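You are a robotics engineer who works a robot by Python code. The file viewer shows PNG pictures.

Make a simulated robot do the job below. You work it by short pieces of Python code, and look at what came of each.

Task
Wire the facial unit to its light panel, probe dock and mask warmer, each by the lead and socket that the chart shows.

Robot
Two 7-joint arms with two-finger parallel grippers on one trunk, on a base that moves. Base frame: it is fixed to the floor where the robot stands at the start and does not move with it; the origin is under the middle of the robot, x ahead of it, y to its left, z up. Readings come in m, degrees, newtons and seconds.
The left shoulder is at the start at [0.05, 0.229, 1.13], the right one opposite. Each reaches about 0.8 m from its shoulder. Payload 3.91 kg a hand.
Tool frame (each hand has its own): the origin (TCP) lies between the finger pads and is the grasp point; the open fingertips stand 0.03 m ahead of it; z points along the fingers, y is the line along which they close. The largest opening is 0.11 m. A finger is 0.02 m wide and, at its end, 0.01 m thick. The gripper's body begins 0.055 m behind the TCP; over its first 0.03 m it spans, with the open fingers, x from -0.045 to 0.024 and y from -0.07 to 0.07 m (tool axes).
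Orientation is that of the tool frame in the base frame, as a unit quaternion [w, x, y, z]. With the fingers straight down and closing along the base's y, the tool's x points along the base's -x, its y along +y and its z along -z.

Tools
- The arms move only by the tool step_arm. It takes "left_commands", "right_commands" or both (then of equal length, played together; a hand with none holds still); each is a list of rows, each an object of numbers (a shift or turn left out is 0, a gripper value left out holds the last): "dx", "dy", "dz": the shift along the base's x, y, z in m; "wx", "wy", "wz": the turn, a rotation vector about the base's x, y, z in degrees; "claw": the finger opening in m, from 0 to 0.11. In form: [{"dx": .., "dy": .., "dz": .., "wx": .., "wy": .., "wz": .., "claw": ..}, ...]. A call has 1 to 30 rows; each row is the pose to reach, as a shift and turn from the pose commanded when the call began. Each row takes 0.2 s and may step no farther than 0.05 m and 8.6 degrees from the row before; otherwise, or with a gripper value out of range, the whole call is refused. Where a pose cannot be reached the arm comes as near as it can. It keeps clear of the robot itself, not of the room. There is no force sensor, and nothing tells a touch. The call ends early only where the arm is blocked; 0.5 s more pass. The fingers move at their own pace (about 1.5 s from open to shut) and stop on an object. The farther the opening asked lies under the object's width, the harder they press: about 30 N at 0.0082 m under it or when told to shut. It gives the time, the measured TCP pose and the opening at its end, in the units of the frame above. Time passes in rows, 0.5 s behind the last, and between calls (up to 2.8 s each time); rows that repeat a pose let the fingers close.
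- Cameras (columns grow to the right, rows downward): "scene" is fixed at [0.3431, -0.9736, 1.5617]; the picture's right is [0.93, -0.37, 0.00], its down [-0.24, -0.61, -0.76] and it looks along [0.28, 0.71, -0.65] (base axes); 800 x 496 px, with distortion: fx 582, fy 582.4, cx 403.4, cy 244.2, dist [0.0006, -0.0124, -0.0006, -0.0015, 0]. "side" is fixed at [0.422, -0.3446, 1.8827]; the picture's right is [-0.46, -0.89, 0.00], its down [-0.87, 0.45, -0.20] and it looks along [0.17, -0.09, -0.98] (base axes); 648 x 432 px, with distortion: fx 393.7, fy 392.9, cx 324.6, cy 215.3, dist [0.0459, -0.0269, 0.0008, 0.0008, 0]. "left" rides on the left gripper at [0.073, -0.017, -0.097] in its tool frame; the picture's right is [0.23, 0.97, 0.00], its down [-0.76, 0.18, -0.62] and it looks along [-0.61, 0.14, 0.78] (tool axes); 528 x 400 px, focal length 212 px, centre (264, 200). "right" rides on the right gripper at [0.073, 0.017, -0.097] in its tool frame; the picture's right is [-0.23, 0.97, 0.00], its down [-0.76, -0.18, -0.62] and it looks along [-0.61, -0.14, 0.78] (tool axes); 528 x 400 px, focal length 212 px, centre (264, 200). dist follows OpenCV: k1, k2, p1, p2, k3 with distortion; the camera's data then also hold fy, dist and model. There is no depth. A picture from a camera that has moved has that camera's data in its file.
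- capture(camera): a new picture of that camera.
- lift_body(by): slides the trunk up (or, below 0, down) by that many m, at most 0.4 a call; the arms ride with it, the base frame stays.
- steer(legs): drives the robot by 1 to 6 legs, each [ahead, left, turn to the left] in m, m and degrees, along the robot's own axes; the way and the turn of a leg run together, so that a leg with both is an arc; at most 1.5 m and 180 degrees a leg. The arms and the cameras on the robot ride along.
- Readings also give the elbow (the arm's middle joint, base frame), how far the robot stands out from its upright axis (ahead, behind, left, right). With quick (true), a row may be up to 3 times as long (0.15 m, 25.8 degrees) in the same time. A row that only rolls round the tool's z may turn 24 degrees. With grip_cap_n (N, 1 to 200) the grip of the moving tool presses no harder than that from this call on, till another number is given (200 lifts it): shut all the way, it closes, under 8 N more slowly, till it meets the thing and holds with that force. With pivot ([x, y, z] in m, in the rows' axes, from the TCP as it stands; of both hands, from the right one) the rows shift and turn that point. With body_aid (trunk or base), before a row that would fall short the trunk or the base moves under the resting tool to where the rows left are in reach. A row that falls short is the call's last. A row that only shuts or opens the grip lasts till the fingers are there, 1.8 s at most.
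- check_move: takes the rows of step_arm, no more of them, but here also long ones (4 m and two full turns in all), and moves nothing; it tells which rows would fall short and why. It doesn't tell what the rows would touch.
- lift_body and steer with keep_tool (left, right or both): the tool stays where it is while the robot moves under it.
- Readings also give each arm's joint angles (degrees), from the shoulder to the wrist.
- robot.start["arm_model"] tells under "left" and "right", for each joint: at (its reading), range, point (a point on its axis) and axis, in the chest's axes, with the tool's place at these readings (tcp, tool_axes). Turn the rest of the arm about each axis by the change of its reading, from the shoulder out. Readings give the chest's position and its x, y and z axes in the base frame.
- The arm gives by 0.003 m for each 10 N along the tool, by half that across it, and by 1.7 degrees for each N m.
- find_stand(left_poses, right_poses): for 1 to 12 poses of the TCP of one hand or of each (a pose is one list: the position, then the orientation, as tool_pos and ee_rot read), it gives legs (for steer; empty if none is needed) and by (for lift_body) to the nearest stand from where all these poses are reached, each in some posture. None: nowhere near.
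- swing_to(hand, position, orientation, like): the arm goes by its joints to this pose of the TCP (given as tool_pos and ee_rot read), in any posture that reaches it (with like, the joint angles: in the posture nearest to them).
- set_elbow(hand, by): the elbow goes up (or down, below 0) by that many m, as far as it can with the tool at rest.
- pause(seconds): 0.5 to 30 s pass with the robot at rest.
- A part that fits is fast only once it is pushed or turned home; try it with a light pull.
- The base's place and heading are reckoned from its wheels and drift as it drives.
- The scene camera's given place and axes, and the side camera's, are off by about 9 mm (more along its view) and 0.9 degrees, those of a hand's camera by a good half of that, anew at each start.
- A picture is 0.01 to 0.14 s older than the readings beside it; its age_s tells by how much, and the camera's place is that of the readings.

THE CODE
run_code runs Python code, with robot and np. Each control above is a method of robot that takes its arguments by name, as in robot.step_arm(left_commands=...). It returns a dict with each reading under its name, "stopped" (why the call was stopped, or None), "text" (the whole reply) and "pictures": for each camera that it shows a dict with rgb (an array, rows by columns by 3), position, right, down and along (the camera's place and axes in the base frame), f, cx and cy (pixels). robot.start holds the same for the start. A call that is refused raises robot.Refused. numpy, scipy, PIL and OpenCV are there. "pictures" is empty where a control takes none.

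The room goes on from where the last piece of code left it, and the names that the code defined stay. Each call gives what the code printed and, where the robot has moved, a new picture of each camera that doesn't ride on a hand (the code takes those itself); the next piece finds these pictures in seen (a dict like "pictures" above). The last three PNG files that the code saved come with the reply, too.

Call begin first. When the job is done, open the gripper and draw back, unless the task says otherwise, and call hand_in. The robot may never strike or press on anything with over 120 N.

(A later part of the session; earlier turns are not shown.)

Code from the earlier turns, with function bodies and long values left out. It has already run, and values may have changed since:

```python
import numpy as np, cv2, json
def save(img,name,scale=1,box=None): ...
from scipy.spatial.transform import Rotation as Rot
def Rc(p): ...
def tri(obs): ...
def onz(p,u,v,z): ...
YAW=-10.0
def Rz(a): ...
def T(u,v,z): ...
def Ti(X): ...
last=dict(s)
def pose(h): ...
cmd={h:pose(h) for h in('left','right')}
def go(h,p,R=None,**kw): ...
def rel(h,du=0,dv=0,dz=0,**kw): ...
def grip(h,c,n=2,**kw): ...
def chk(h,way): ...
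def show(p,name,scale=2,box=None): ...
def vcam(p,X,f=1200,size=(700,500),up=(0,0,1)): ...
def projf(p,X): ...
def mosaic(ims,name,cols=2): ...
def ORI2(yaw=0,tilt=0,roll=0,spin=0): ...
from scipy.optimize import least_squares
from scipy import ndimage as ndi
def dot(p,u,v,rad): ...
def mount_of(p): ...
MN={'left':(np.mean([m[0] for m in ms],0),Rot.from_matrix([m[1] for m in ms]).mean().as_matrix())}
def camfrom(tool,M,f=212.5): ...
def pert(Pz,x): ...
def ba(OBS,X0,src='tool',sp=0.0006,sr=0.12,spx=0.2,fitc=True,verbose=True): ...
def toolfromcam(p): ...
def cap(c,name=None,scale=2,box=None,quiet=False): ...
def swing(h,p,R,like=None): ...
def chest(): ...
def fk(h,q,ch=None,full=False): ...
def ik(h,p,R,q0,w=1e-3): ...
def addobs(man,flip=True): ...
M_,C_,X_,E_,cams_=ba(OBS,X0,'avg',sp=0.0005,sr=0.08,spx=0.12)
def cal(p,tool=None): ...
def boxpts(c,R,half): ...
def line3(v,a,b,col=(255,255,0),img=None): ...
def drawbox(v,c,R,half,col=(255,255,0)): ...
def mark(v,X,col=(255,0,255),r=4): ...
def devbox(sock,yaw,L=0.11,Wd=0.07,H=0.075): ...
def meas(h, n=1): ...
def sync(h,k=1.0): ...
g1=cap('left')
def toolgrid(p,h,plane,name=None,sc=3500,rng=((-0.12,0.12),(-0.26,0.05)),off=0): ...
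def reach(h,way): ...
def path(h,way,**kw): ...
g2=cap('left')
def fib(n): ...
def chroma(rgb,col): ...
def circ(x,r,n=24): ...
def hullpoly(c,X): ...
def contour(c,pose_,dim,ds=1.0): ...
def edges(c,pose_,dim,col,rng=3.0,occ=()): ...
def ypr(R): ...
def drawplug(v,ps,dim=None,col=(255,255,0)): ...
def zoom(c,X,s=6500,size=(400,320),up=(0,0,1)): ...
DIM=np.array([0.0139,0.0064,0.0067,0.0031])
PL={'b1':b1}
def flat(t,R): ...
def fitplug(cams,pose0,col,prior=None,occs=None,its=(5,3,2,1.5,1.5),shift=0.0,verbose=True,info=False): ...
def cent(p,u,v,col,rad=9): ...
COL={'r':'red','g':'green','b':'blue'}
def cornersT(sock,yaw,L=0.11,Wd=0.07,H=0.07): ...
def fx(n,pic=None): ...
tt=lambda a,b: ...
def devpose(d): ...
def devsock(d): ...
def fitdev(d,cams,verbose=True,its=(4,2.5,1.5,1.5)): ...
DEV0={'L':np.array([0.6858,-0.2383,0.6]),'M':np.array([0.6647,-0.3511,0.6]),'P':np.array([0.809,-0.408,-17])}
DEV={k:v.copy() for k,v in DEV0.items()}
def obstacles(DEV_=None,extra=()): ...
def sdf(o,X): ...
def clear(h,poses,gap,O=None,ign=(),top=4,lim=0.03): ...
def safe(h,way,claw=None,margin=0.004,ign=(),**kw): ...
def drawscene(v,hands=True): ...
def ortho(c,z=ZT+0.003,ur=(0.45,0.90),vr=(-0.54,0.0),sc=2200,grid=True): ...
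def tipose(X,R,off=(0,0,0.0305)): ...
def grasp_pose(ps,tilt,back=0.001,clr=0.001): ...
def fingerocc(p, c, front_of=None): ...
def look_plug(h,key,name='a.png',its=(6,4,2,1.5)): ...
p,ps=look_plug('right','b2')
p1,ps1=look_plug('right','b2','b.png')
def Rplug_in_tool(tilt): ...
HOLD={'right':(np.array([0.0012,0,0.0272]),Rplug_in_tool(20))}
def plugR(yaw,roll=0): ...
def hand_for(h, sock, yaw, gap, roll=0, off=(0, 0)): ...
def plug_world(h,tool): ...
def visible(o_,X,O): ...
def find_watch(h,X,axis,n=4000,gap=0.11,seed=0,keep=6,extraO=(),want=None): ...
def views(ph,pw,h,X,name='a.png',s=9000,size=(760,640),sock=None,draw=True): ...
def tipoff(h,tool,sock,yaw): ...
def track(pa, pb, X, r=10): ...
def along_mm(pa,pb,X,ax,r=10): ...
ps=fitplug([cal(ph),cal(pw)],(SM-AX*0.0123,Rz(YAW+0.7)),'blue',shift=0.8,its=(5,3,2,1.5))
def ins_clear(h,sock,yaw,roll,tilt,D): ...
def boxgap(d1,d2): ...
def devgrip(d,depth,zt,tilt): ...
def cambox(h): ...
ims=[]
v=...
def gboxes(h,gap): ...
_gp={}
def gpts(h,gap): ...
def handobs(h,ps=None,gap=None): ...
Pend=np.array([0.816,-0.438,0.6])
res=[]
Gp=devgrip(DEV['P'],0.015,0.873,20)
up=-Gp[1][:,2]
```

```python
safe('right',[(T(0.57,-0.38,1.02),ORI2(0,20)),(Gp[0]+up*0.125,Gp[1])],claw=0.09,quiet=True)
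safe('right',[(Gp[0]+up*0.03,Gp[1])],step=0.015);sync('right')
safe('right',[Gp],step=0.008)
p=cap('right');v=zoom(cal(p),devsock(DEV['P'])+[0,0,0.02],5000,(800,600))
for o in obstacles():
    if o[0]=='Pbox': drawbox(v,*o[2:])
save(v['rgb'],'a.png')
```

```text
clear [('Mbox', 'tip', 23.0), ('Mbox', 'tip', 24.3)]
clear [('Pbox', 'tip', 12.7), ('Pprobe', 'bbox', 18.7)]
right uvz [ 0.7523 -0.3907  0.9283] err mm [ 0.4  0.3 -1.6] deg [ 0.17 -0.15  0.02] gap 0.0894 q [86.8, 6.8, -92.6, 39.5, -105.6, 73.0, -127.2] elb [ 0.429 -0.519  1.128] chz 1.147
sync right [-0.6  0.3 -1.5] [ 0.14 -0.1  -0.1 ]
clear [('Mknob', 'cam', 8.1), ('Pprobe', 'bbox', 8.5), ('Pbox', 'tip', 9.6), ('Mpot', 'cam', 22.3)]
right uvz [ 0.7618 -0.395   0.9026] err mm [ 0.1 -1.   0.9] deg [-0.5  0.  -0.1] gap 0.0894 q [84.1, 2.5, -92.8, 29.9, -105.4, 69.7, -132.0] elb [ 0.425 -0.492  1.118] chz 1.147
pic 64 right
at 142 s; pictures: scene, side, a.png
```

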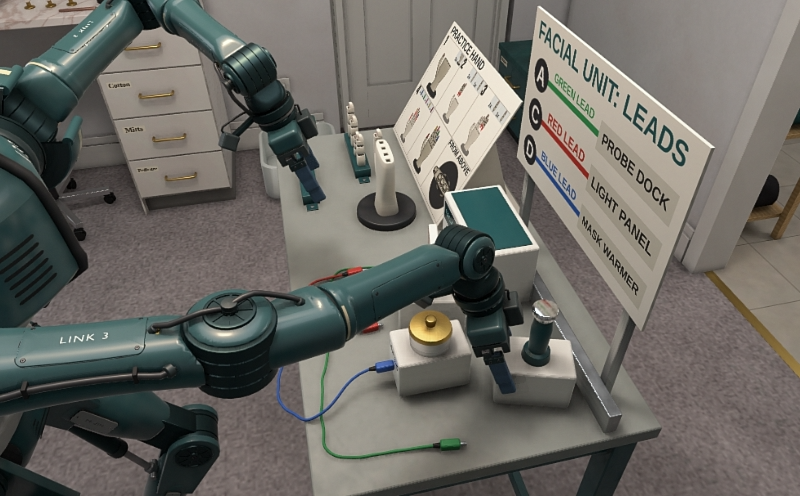

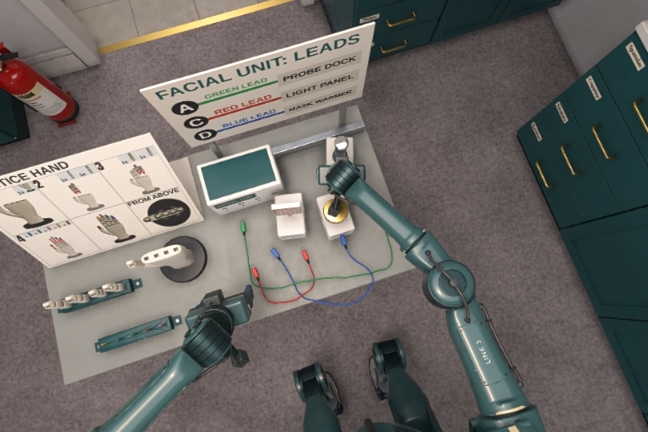

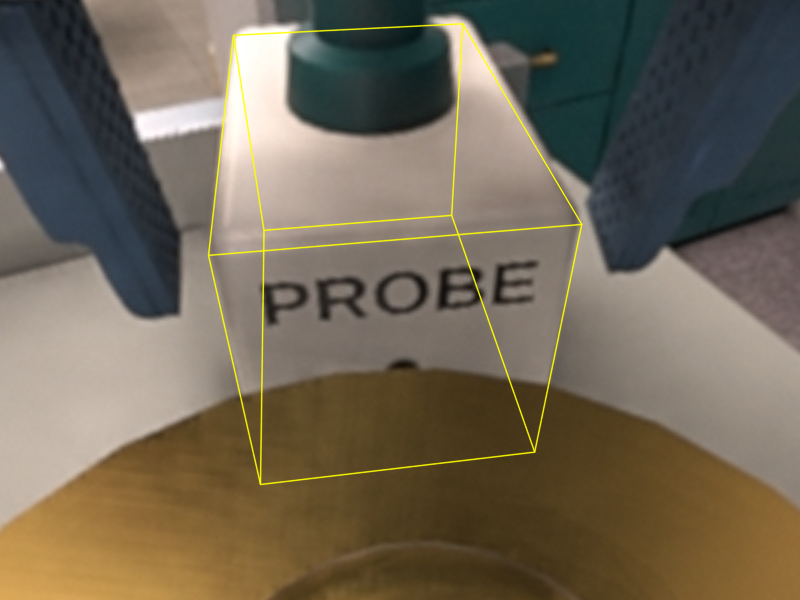

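```python
def slide(h,k,dend,depth,zt,tilt,lift=0.001,n=4,ign=()):
    d0=DEV[k].copy();way=[]
    for f in np.linspace(0,1,n+1)[1:]:
        g=devgrip(d0+(np.array(dend)-d0)*f,depth,zt,tilt);way.append((g[0]+[0,0,lift],g[1]))
    ok,t=reach(h,way);assert ok,t
    grip(h,0.0)
    path(h,way,step=0.004,astep=1.5);DEV[k]=np.array(dend,float)
    rel(h,dz=-lift,quiet=True)
slide('right','P',Pend,0.015,0.873,20)
grip('right',0.09)
R=cmd['right'][1];safe('right',[(cmd['right'][0]-R[:,2]*0.06,R)],step=0.015)
p=cap('right','a.png')
```

```text
right gap 0.0719
right uvz [ 0.7661 -0.4396  0.903 ] err mm [ 0.5 -1.   0.3] deg [-0.08  0.24 -0.16] gap 0.0718 q [83.5, 12.2, -90.2, 37.0, -101.4, 66.2, -153.5] elb [ 0.422 -0.547  1.114] chz 1.147
right gap 0.0897
clear [('Pbox', 'tip', 9.8), ('Pprobe', 'bbox', 11.0)]
right uvz [ 0.7464 -0.4393  0.9585] err mm [ 1.4 -0.5  0.5] deg [-0.09  0.12 -0.05] gap 0.0897 q [88.9, 19.0, -90.0, 51.0, -101.4, 72.3, -146.7] elb [ 0.416 -0.581  1.144] chz 1.147
pic 65 right
at 148 s; pictures: scene, side, a.png
```

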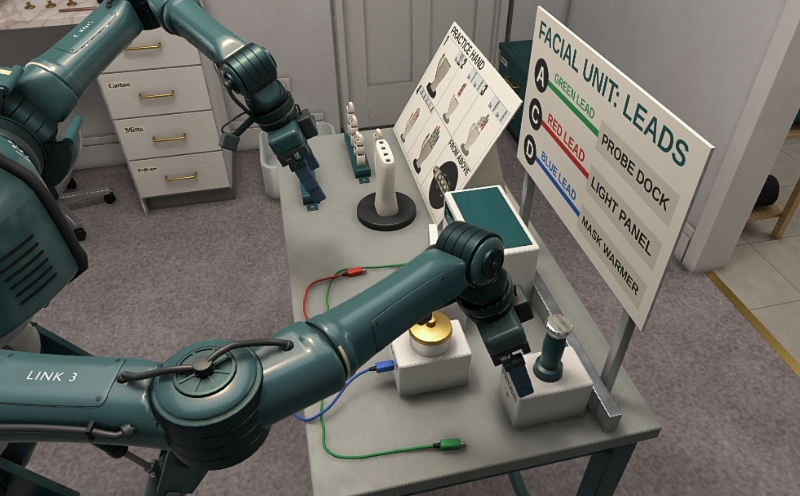

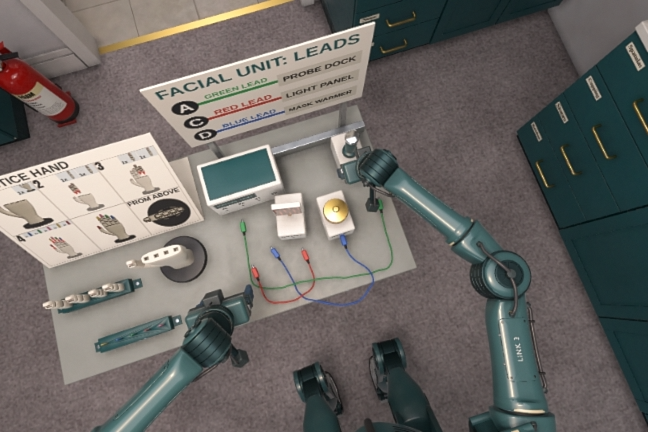

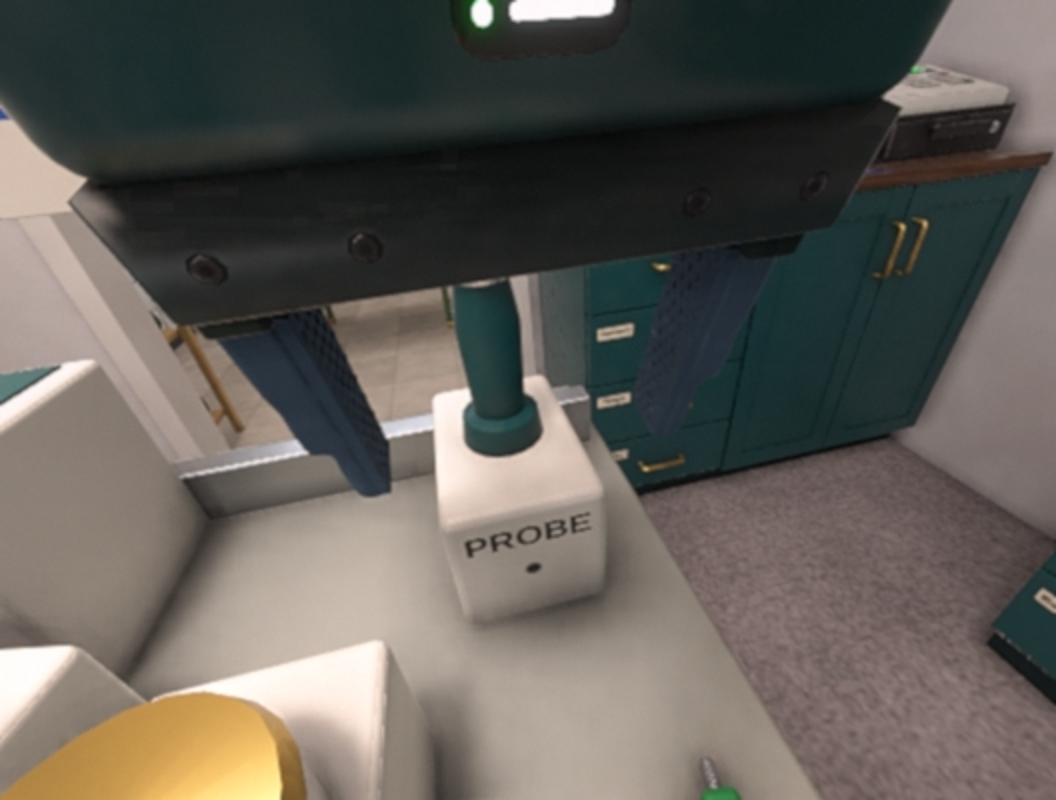

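```python
pp=[p]
for (u,v,z,yaw,tilt,roll) in[(0.70,-0.47,0.91,10,20,0),(0.665,-0.50,0.90,15,22,0)]:
    safe('right',[(T(u,v,z),ORI2(yaw,tilt,roll))],quiet=True);pp.append(cap('right',quiet=True))
safe('right',[(T(0.64,-0.485,0.90),ORI2(-5,20))],claw=0.06,quiet=True);pp.append(cap('right',quiet=True))
DEV['P']=fitdev(DEV['P'],[fx('side',cap('side',quiet=True))]);print(Ti(devsock(DEV['P'])),'moved',DEV['P']-DEV0['P'])
def sockobs(p,S):
    c=cal(p);u,v=projf(c,S)[0];z=((S-c['position'])@Rc(c))[2];rad=max(2.5,0.0036*212.5/z*1.15)
    g=ndi.gaussian_filter(p['rgb'].mean(2),1.2);x0,y0=int(round(u)),int(round(v));w=g[y0-5:y0+6,x0-5:x0+6];j,i=np.unravel_index(w.argmin(),w.shape)
    o=dot(p,x0-5+i,y0-5+j,rad)
    return (c,o[0],o[1]) if o is not None and o[3]<0.15*o[2] else None
ob=[sockobs(q,devsock(DEV['P'])) for q in pp];ob=[o for o in ob if o]
print([Ti(onz(*o,0.856)) for o in ob],Ti(tri(ob)[0]),tri(ob)[1])
SP=np.mean([onz(*o,0.856) for o in ob],0)
for rl in(0,-10,-20): print(rl,clear('right',[hand_for('right',SP,DEV['P'][2],g,rl) for g in(0.02,0,-0.01)],0.02,ign=('Pbox',)))
mosaic([q['rgb'][::-1,::-1] for q in pp],'a.png')
```

```text
clear [('Mbox', 'tip', 17.6), ('Mpot', 'finger', 22.3), ('Pbox', 'tip', 28.4)]
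clear []
clear []
dev [ 0.8153 -0.4381  1.1432] n [89] med 0.05
[ 0.7603 -0.4392  0.856 ] moved [ 0.0054 -0.0293 18.3063]
[array([ 0.7602, -0.4382,  0.856 ]), array([ 0.7593, -0.4377,  0.856 ]), array([ 0.7582, -0.4397,  0.856 ])] [ 0.7613 -0.438   0.8545] [[0.3, -0.1], [-0.8, -0.0], [0.4, 0.1]]
0 [('Mpot', 'body', -1.6), ('Mknob', 'body', 22.4), ('Mbox', 'finger', 27.9)]
-10 [('Mpot', 'body', 11.5), ('table', 'tip', 26.8)]
-20 [('table', 'tip', 23.6), ('Mpot', 'body', 26.0)]
at 152 s; pictures: scene, side, a.png
```

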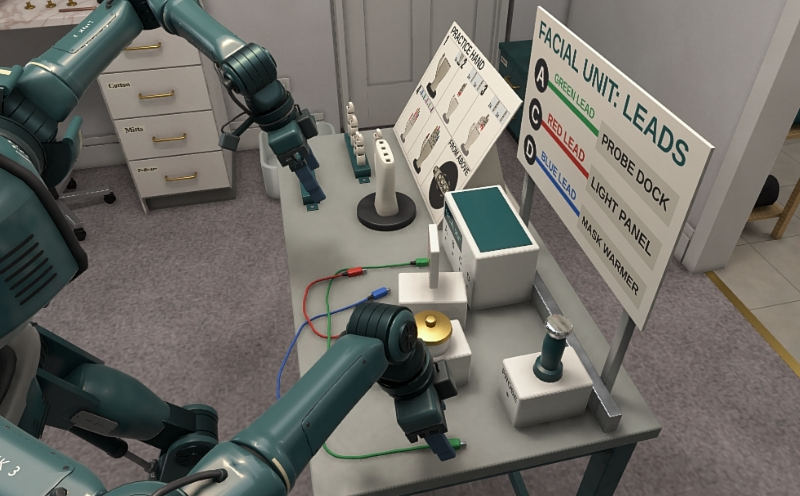

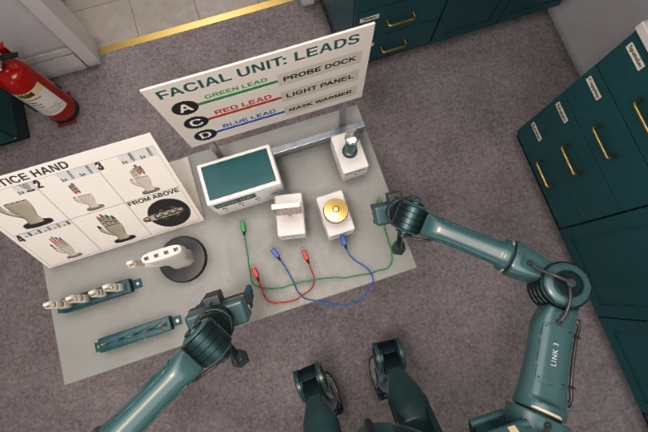

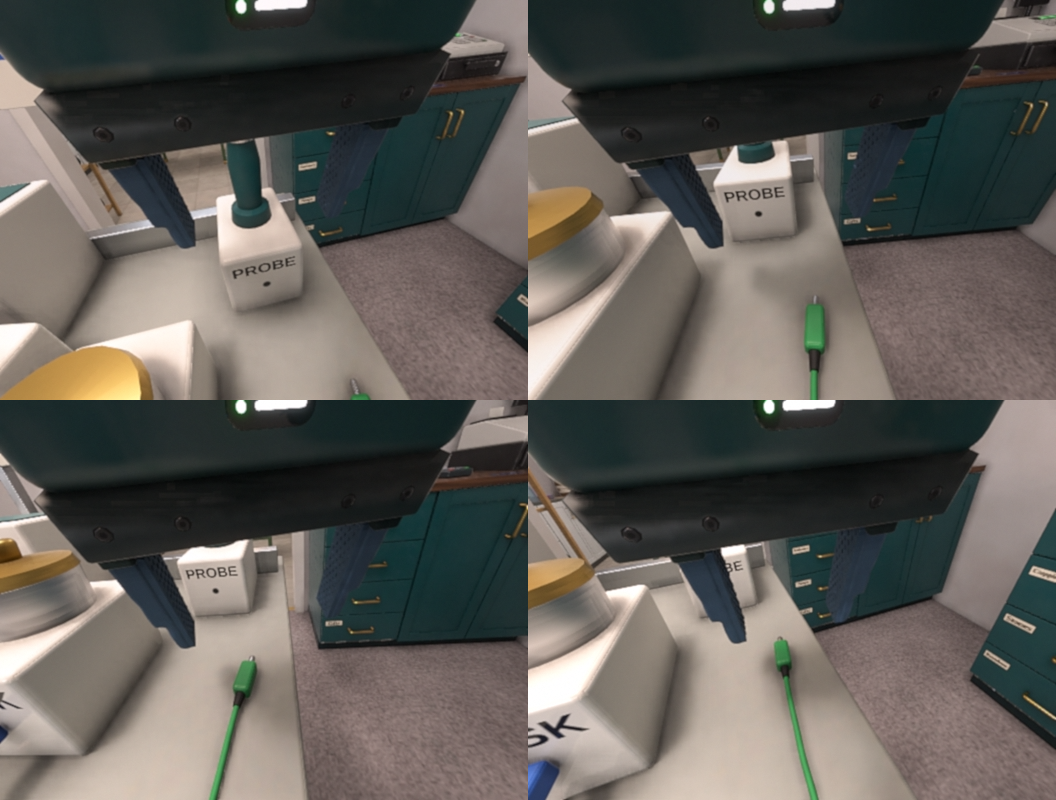

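```python
SP=T(0.760,-0.4385,0.856)
def approach(h,key,tilt,op=0.028,via=(),back=0.001):
    G=grasp_pose(PL[key],tilt,back)
    if abs(last[h+'_finger_gap']-op)>0.002: grip(h,op)
    safe(h,list(via)+[(G[0]+[0,0,0.025],G[1])],quiet=True);sync(h)
    p,ps=look_plug(h,key,'a.png');PL[key]=ps;G=grasp_pose(ps,tilt,back)
    safe(h,[(G[0]+[0,0,0.006],G[1])],ign=('table',),step=0.008,quiet=True);sync(h,0.6)
    safe(h,[G],ign=('table',),step=0.004)
    p,ps=look_plug(h,key,'b.png');print('want in tool',G[1].T@(PL[key][0]-G[0])*1e3)
    return p,ps,G
def inhand(h,key,p,t0,tilt,name='c.png',zs=0.0005):
    # fit in the holder's own picture; t0 gives the depth along the line of sight
    c=cal(p);tool=p['avg'];R0_=Rplug_in_tool(tilt);upv=R0_[:,2]
    def prior(t,R):
        tl=tool[1].T@(t-tool[0]);w=Rot.from_matrix(R0_.T@tool[1].T@R).as_rotvec(degrees=True)
        return [(tl-t0)@upv/zs,tl[1]/0.0005,w[0]/0.4,w[1]/1.0,w[2]/0.3]
    ps=fitplug([c],(tool[0]+tool[1]@t0,tool[1]@R0_),COL[key[0]],prior=prior,its=(2.5,1.5,1.5))
    tl=tool[1].T@(ps[0]-tool[0]);Rl=tool[1].T@ps[1];print('in hand',tl*1e3,Rot.from_matrix(R0_.T@Rl).as_rotvec(degrees=True))
    v=zoom(c,ps[0],12000,(700,600));raw=v['rgb'].copy();drawplug(v,ps);mosaic([v['rgb'],raw],name);return tl,Rl
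p0,ps0,G=approach('right','g2',20)
```

```text
right gap 0.0278
clear [('table', 'tip', 25.8)]
sync right [-0.4 -0.6  0.4] [ 0.01  0.16 -0.25]
fit green n [81] med px 0.151 sd [0.34 0.16 0.23 0.89 0.95 0.63] shift [[0.0, 0.0]]
g2 [ 0.664  -0.4808  0.8268] [-8.5 -0.2 -0.1] in tool mm [ 9.1  0.2 52. ]
clear []
sync right [ 1.  -0.1  1.1] [-0.02  0.11 -0.1 ]
clear [('Mbox', 'body', 29.7)]
right uvz [ 0.6545 -0.4785  0.8521] err mm [-0.1  0.9 -1.3] deg [-0.12 -0.3   0.02] gap 0.0278 q [78.9, 36.4, -94.5, 81.7, -115.5, 66.9, -119.6] elb [ 0.369 -0.666  1.095] chz 1.147
fit green n [83] med px 0.229 sd [0.38 0.18 0.23 0.86 0.9  0.63] shift [[0.0, 0.0]]
g2 [ 0.6637 -0.4799  0.8268] [-8.7  0.1 -0.3] in tool mm [-0.8  0.3 27.8]
want in tool [ 0.242   0.     28.2412]
at 155 s; pictures: scene, side, a.png, b.png
```

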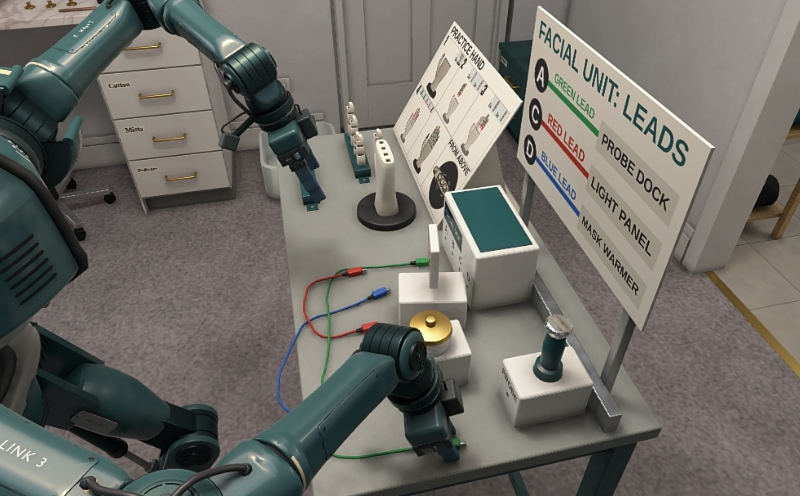

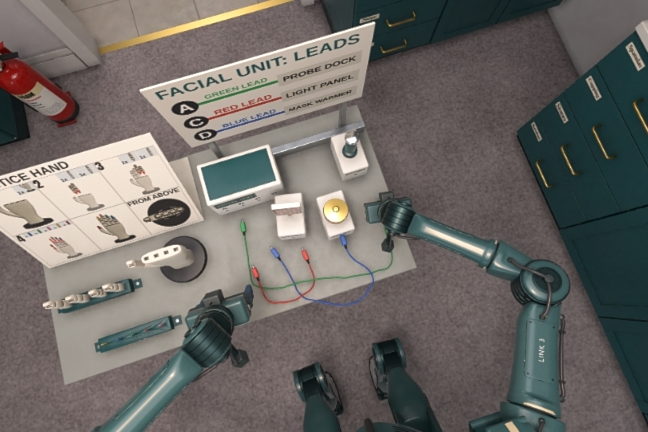

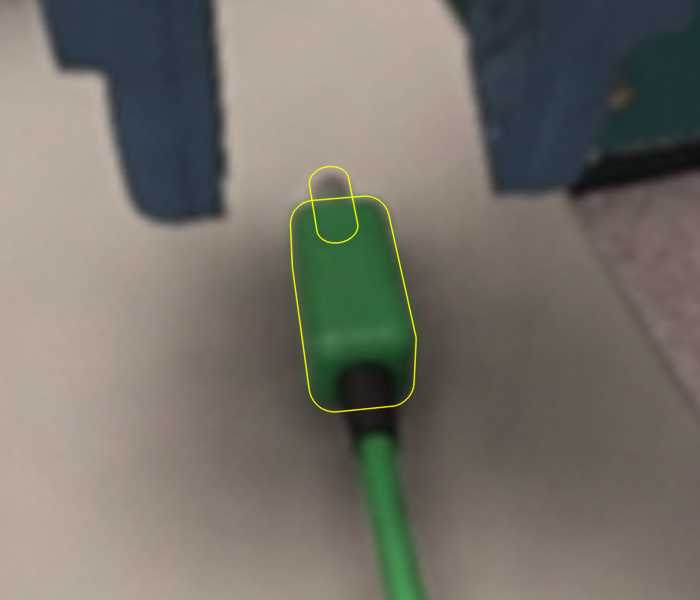

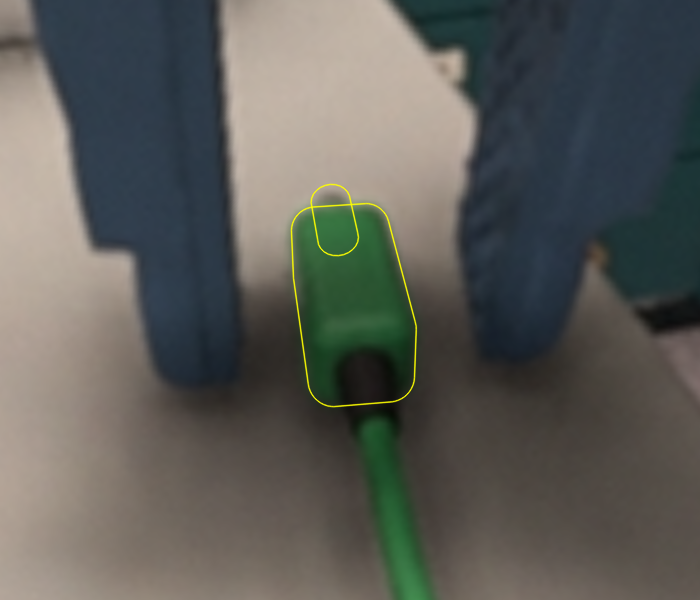

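```python
t0=p0['avg'][1].T@(ps0[0]-p0['avg'][0]);t0[1]=0
grip('right',0.0);rel('right',dz=0.03,step=0.008,quiet=True)
HOLD['right']=(t0,Rplug_in_tool(20));PY=1.0
Hh=hand_for('right',SP,PY,0.015,-15)
safe('right',[hand_for('right',SP,PY,0.05,-15,off=(-0.015,0)),Hh],step=0.012,astep=4);sync('right')
ph=cap('right');tl,Rl=inhand('right','g2',ph,t0,20)
views(ph,None,'right',SP-T(0.015,0,0),sock=SP,s=12000)
```

```text
right gap 0.0116
clear [('Mpot', 'body', 17.8), ('table', 'tip', 25.2), ('Pbox', 'tip', 28.8)]
right uvz [ 0.7117 -0.4457  0.8803] err mm [ 0.2  0.4 -0.7] deg [-0.41 -0.17 -0.07] gap 0.0116 q [77.6, 30.6, -85.7, 64.3, -97.9, 58.8, -145.0] elb [ 0.387 -0.64   1.088] chz 1.147
sync right [-0.2  0.9 -0.1] [-0.44 -0.15 -0.08]
pic 75 right
fit green n [75] med px 0.291 sd [0.69 0.12 0.48 0.4  0.85 0.34] shift [[0.0, 0.0]]
in hand [-0.4551 -0.1541 27.747 ] [-0.0502  0.1088  0.0763]
at 160 s; pictures: scene, side, c.png, a.png
```

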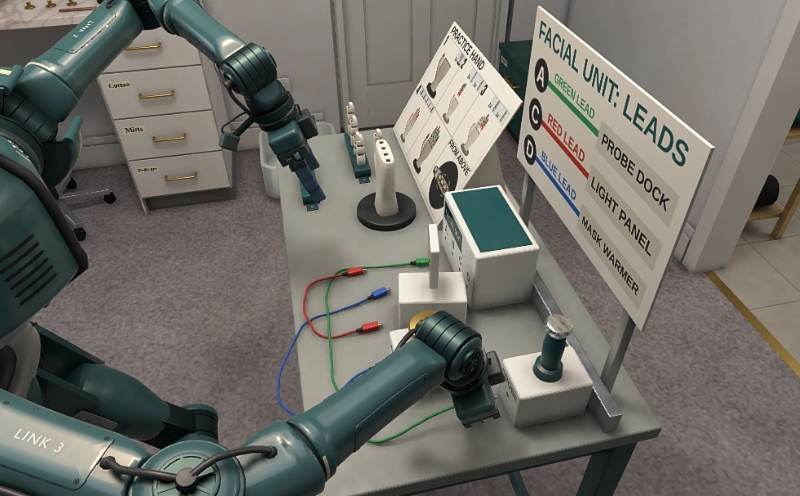

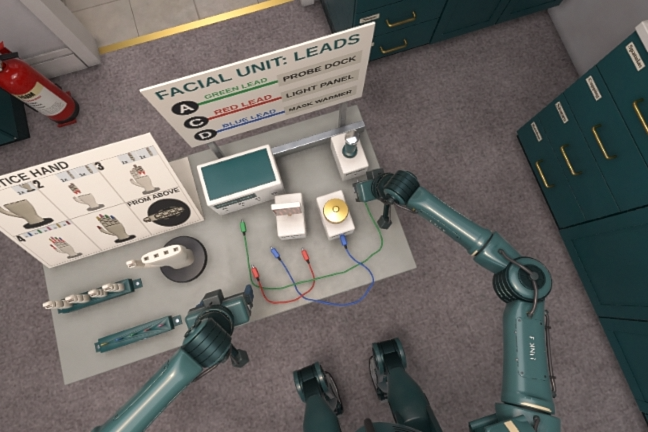

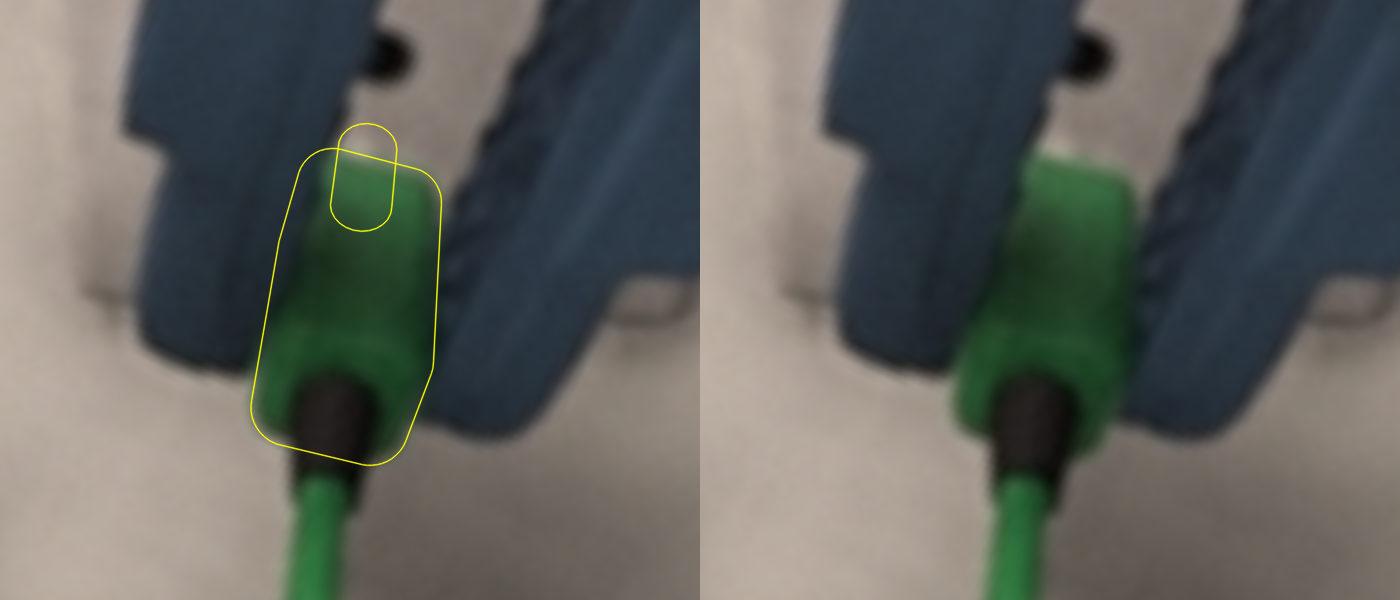

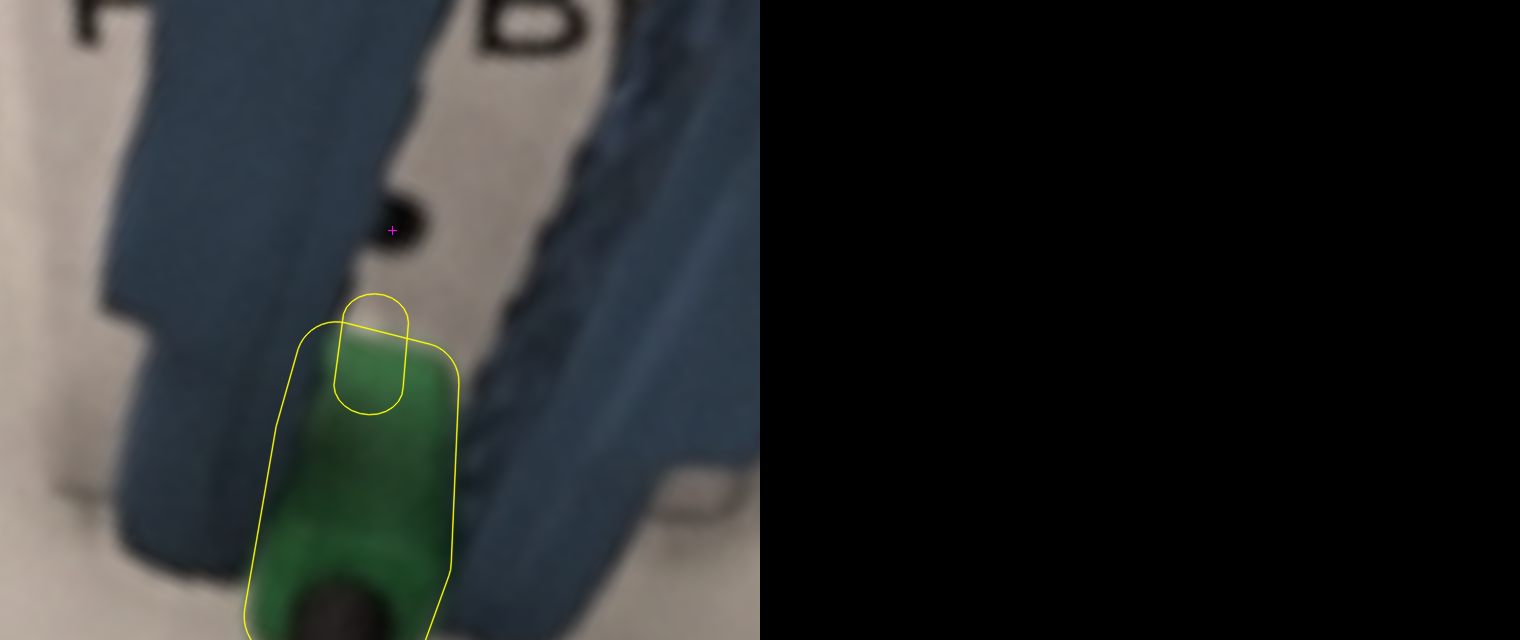

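```python
HOLD['right']=(tl,Rplug_in_tool(20))
def rimfit(c,S,yaw,r0=0.0032,free=False):
    Rf=Rz(YAW+yaw);g=c['rgb'].astype(np.float32).mean(2);off=np.zeros(2);th=np.radians(np.arange(0,360,7.5));rr=np.arange(0.0008,0.0062,0.0001);r=r0
    def samp(yz): 
        X=S+np.concatenate([np.zeros(yz.shape[:-1]+(1,)),yz],-1).reshape(-1,3)@Rf.T;uv=projf(c,X);return ndi.map_coordinates(g,[uv[:,1],uv[:,0]],order=3).reshape(yz.shape[:-1])
    ax=np.arange(-0.003,0.0031,0.0003);Gd=np.stack(np.meshgrid(ax,ax),-1).reshape(-1,2);ring=np.stack([np.cos(th),np.sin(th)],1)
    scs=[np.mean(np.sort(samp(o+ring*0.0046)-samp(o+ring*0.0019))[-28:]) for o in Gd];off=Gd[int(np.argmax(scs))].copy()
    for it in range(4):
        pr=samp(off+ring[:,None]*rr[None,:,None]);lo=pr[:,:6].mean(1);hi=pr[:,-12:].mean(1);ok=(hi-lo>0.8*np.percentile(hi-lo,80))&(lo<lo.min()+0.25*(hi.max()-lo.min()))
        f=np.clip((pr-lo[:,None])/(hi-lo+1e-6)[:,None],0,1);re=np.array([rr[np.argmax(a>0.5)] for a in f]);E=(off+ring*re[:,None])[ok]
        so=least_squares(lambda x:np.append((np.linalg.norm(E-x[:2]*1e-3,axis=1)*1e3-x[2])/0.2,(x[2]-r0*1e3)/(1 if free else 0.03)),np.append(off*1e3,r0*1e3),loss='soft_l1');off=so.x[:2]*1e-3
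    return S+Rf@np.array([0,off[0],off[1]]),so.x[2],int(ok.sum())
print('radius',[rimfit(cal(i),X_[k],0.6,free=True)[1:] for i,k in((3,'B'),(9,'M'),(22,'M'),(25,'L'),(27,'B'))])
def aim(h,S,yaw,name='a.png',pw=None,r0=0.0032):
    ph=cap(h,quiet=True);c=cal(ph);S2,r,n=rimfit(c,S,yaw,r0);d=tipoff(h,ph['avg'],S2,yaw)
    print('tip rel. seen socket (along,left,up)',d,'rim n',n,'| by readings',tipoff(h,ph['avg'],S,yaw),'| by cmd',tipoff(h,cmd[h],S,yaw))
    v=zoom(c,S-Rz(YAW+yaw)[:,0]*0.006,16000,(600,560));raw=v['rgb'].copy();drawplug(v,plug_world(h,ph['avg']));mark(v,S2)
    cv2.polylines(v['rgb'],[np.round(projf(v,S2+circ(0,r0,40)@Rz(YAW+yaw).T)*16).astype(np.int32)],True,(255,0,255),1,cv2.LINE_AA,4)
    mosaic([v['rgb'],raw],name);return ph,d
go('right',*hand_for('right',SP,PY,0.007,-15),step=0.004,hold=2)
ph,d=aim('right',SP,PY)
```

```text
radius [(np.float64(3.3019017520147322), 48), (np.float64(3.335789545313548), 48), (np.float64(3.0610319493841587), 48), (np.float64(3.139931786931527), 48), (np.float64(2.939200610689798), 48)]
right uvz [ 0.7207 -0.4461  0.8822] err mm [ 0.9 -0.4  1.1] deg [ 0.07 -0.38 -0.02] gap 0.0116 q [77.5, 29.1, -85.0, 60.9, -96.8, 58.7, -147.4] elb [ 0.391 -0.631  1.089] chz 1.147
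tip rel. seen socket (along,left,up) [-6.61  0.68  0.06] rim n 30 | by readings [-6.61 -0.41  0.77] | by cmd [-7.  0.  0.]
at 161 s; pictures: scene, side, a.png
```

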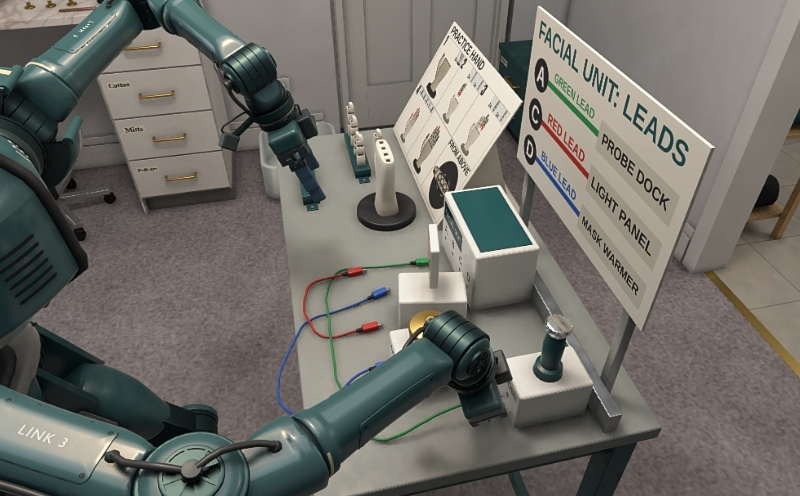

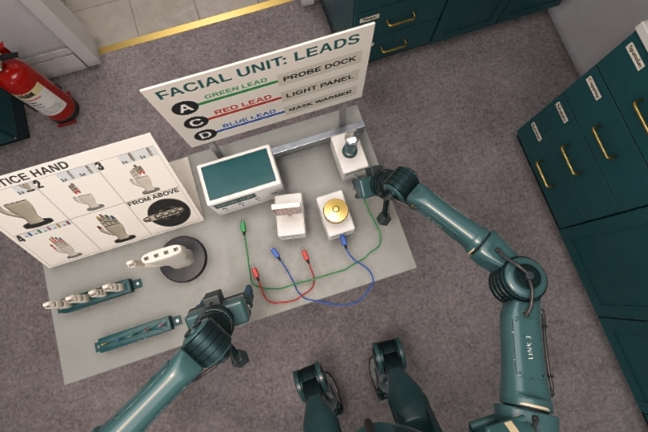

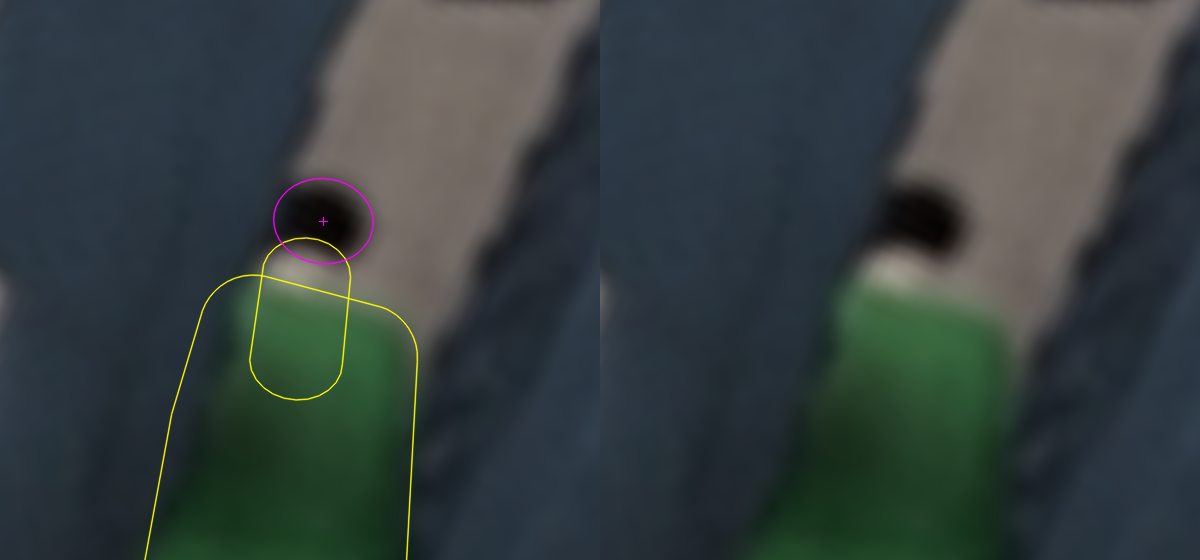

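```python
def push(h,S,yaw,roll,gs,off=(0,0),Xdev=None,watch=None,name='a.png'):
    ax=Rz(YAW+yaw)[:,0];ims=[];s0=cap('scene',quiet=True);s0c=fx('scene',s0)
    w0=cap(watch,quiet=True) if watch else None
    for g in gs:
        go(h,*hand_for(h,S,yaw,g,roll,off),step=0.002,hold=1,quiet=True)
        ph=cap(h,quiet=True);s1=cap('scene',quiet=True);txt=''
        if Xdev is not None:
            a=dict(s0c);a['cam']='scene';b=fx('scene',s1);b['cam']='scene';txt=along_mm(a,b,Xdev,ax,9)
        print(round(g*1e3,1),'tip by readings',tipoff(h,ph['avg'],S,yaw),'device moved',txt,'gap',last[h+'_finger_gap'])
        if watch: ims.append(zoom(cal(w0)|{'rgb':cap(watch,quiet=True)['rgb']},S-ax*0.008,8000,(400,360))['rgb'])
        else:
            c=cal(ph,hand_for(h,S,yaw,0,roll,off));ims.append(zoom(c,S+[0,0,0.008],8000,(300,420))['rgb'])
    mosaic(ims,name,4)
off=(-0.0003,0.0)
Xd=devpose(DEV['P'])[0]+[0,0,0.975]
push('right',SP,PY,-15,(0.002,-0.002,-0.005,-0.008,-0.010,-0.012,-0.014),off,Xd)
```

```text
2.0 tip by readings [-1.51  0.22  0.32] device moved (0.1, 0.11, 1.0) gap 0.0116
-2.0 tip by readings [ 1.24 -1.53 -0.26] device moved (0.23, 0.4, 0.98) gap 0.0116
-5.0 tip by readings [ 3.33 -1.36 -0.43] device moved (0.22, 0.38, 0.98) gap 0.0116
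-8.0 tip by readings [ 5.63 -0.01  0.18] device moved (1.32, 0.4, 0.96) gap 0.0116
-10.0 tip by readings [ 8.13 -0.62  0.76] device moved (3.13, 0.54, 0.95) gap 0.0116
-12.0 tip by readings [ 8.97 -1.44  0.92] device moved (4.55, 0.49, 0.92) gap 0.0116
-14.0 tip by readings [11.89 -1.36 -0.47] device moved (6.47, 0.37, 0.9) gap 0.0116
at 165 s; pictures: scene, side, a.png
```

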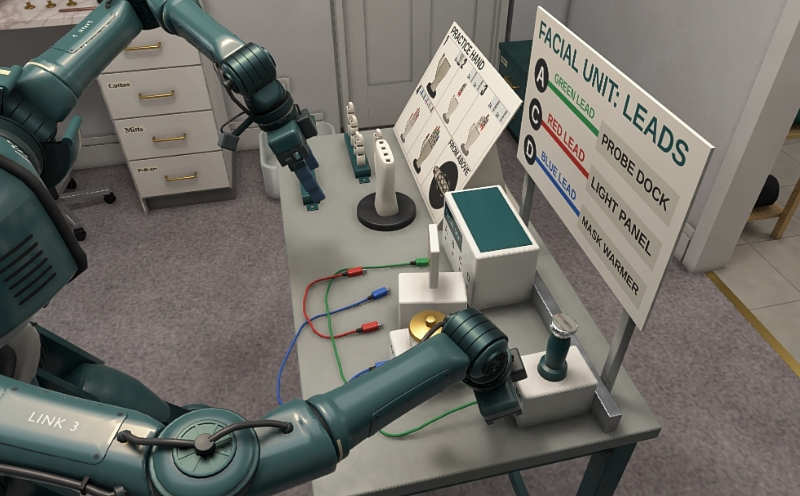

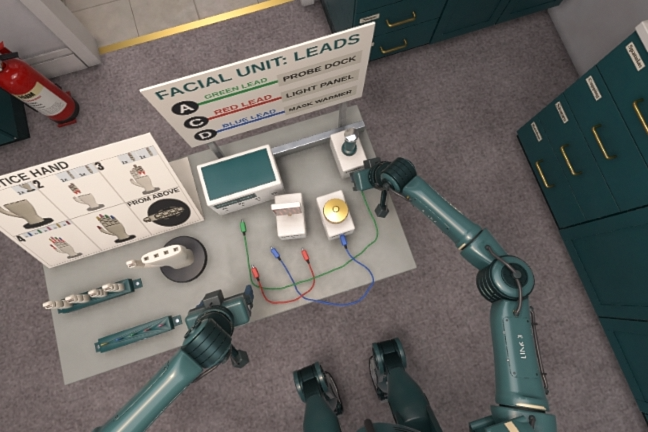

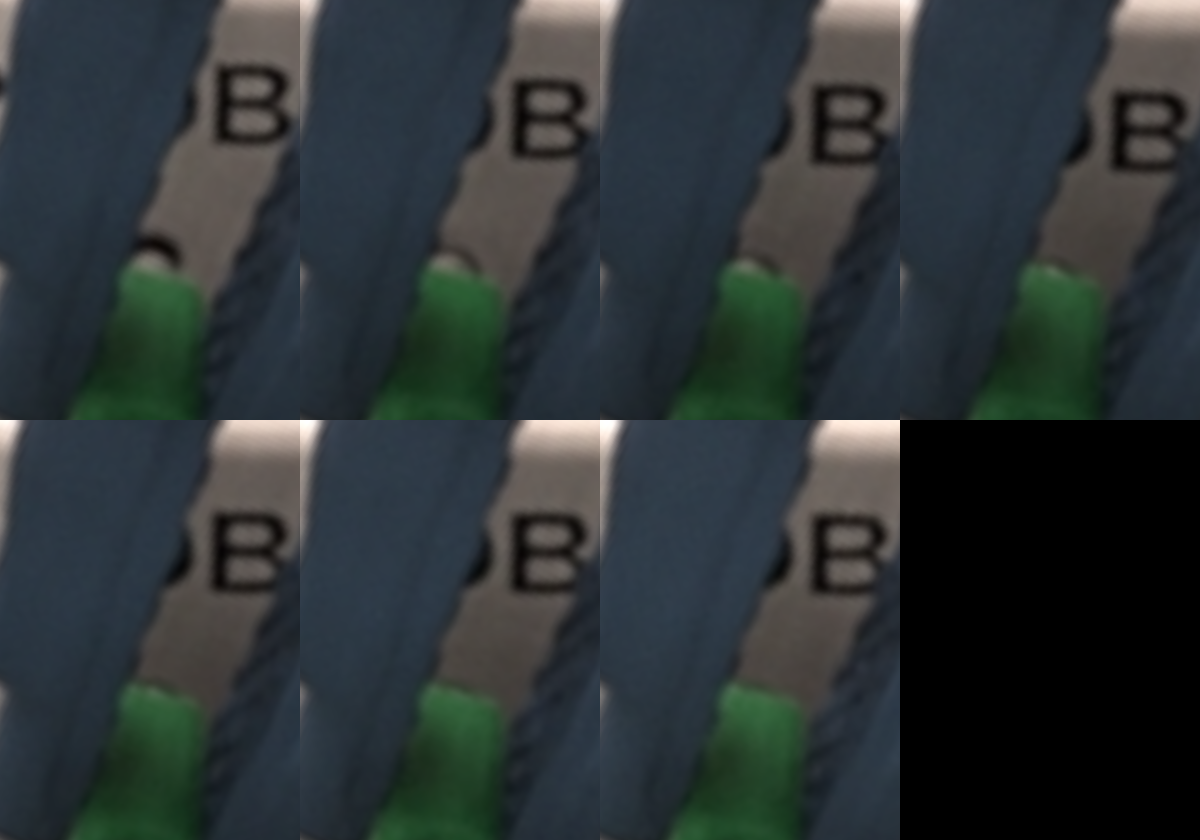

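```python
Xd2=Xd+Rz(YAW+PY)[:,0]*0.0065
push('right',SP,PY,-15,(-0.016,-0.018,-0.020,-0.022,-0.024),off,Xd2)
```

```text
-16.0 tip by readings [14.28 -1.58  1.1 ] device moved (1.93, -0.04, 0.93) gap 0.0116
-18.0 tip by readings [16.96 -1.44 -0.57] device moved (3.95, -0.13, 0.92) gap 0.0116
-20.0 tip by readings [18.6  -2.11  0.18] device moved (4.56, -0.13, 0.92) gap 0.0116
-22.0 tip by readings [20.83 -2.19  0.05] device moved (4.64, -0.05, 0.91) gap 0.0116
-24.0 tip by readings [20.69 -1.85  0.38] device moved (4.59, -0.07, 0.91) gap 0.0116
at 168 s; pictures: scene, side, a.png
```

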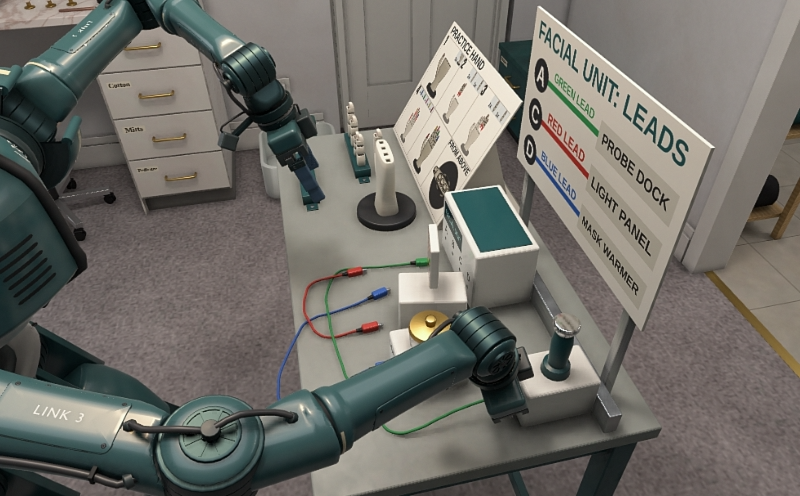

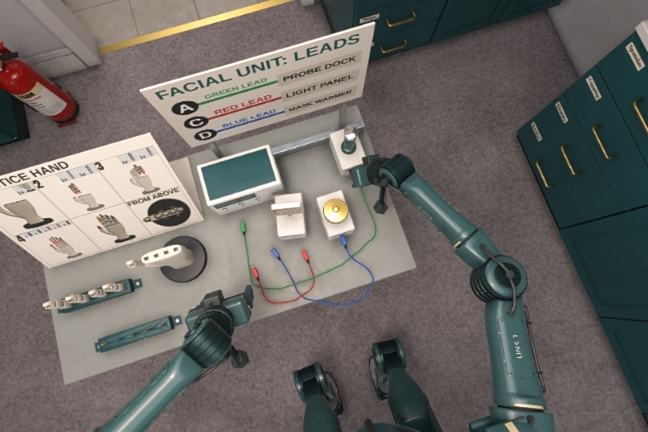

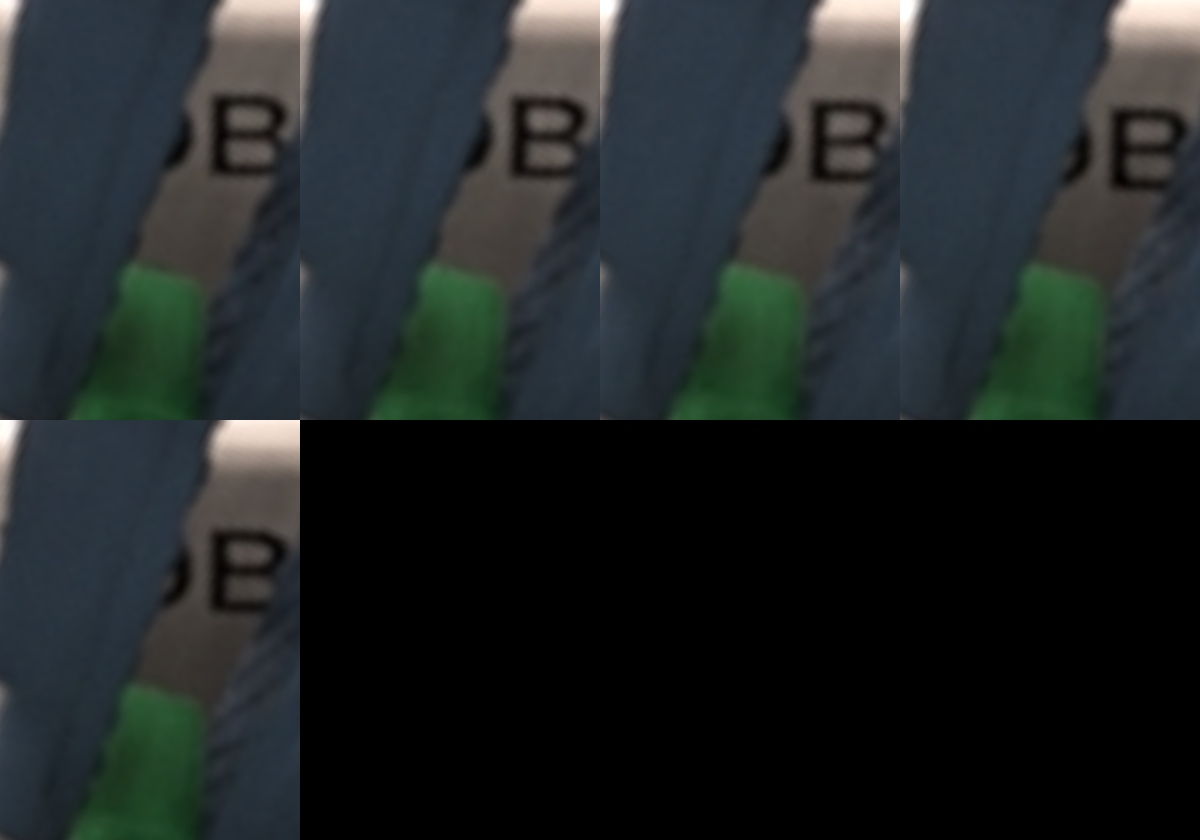

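```python
push('right',SP,PY,-15,(-0.026,-0.0195,-0.021),(-0.001,0),Xd2+Rz(YAW+PY)[:,0]*0.0046,name='b.png')
grip('right',0.03)
R=cmd['right'][1];safe('right',[(cmd['right'][0]-R[:,2]*0.04,R)],step=0.01,margin=0.0)
p1=cap('right')
DEV['P']=DEV['P']+[0.011,0,0]
safe('right',[(T(0.72,-0.48,0.92),ORI2(15,20,-10))],claw=0.07);p2=cap('right')
safe('right',[(T(0.62,-0.50,0.97),ORI2(5,20,0))]);
DEV['P']=fitdev(DEV['P'],[fx('side',cap('side',quiet=True))]);SP2=devsock(DEV['P']);ax=Rz(YAW+DEV['P'][2])[:,0]
ps=fitplug([cal(p1),cal(p2)],(SP2-ax*DIM[0],plugR(DEV['P'][2],-15)),'green',shift=0.8,its=(5,3,2,1.5));print('g2',Ti(ps[0]),ypr(ps[1]),'face gap mm',((SP2-ps[0])@ax-DIM[0])*1e3);PL['g2']=ps
mosaic([zoom(cal(p),ps[0],9000,(500,500))['rgb'] for p in(p1,p2)]+[zoom(fx('scene',cap('scene',quiet=True)),ps[0],6000,(500,500))['rgb']],'a.png',3)
```

```text
-26.0 tip by readings [20.8  -2.28  0.02] device moved (0.14, -0.01, 0.99) gap 0.0116
-19.5 tip by readings [21.09 -1.33  0.46] device moved (0.24, -0.06, 0.97) gap 0.0116
-21.0 tip by readings [21.37 -2.14  0.57] device moved (0.26, -0.08, 0.97) gap 0.0116
right gap 0.0299
clear [('Pbox', 'tip', -4.8), ('Pprobe', 'bbox', 28.6)]
Traceback (most recent call last):
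  File "code63", line 4, in <module>
    R=cmd['right'][1];safe('right',[(cmd['right'][0]-R[:,2]*0.04,R)],step=0.01,margin=0.0)
                      ~~~~^^^^^^^^^^^^^^^^^^^^^^^^^^^^^^^^^^^^^^^^^^^^^^^^^^^^^^^^^^^^^^^^
  File "code29", line 82, in safe
    if cl and cl[0][2]<margin*1e3: raise RuntimeError('too close')
                                   ^^^^^^^^^^^^^^^^^^^^^^^^^^^^^^^
RuntimeError: too close
at 172 s; pictures: scene, side, b.png
```

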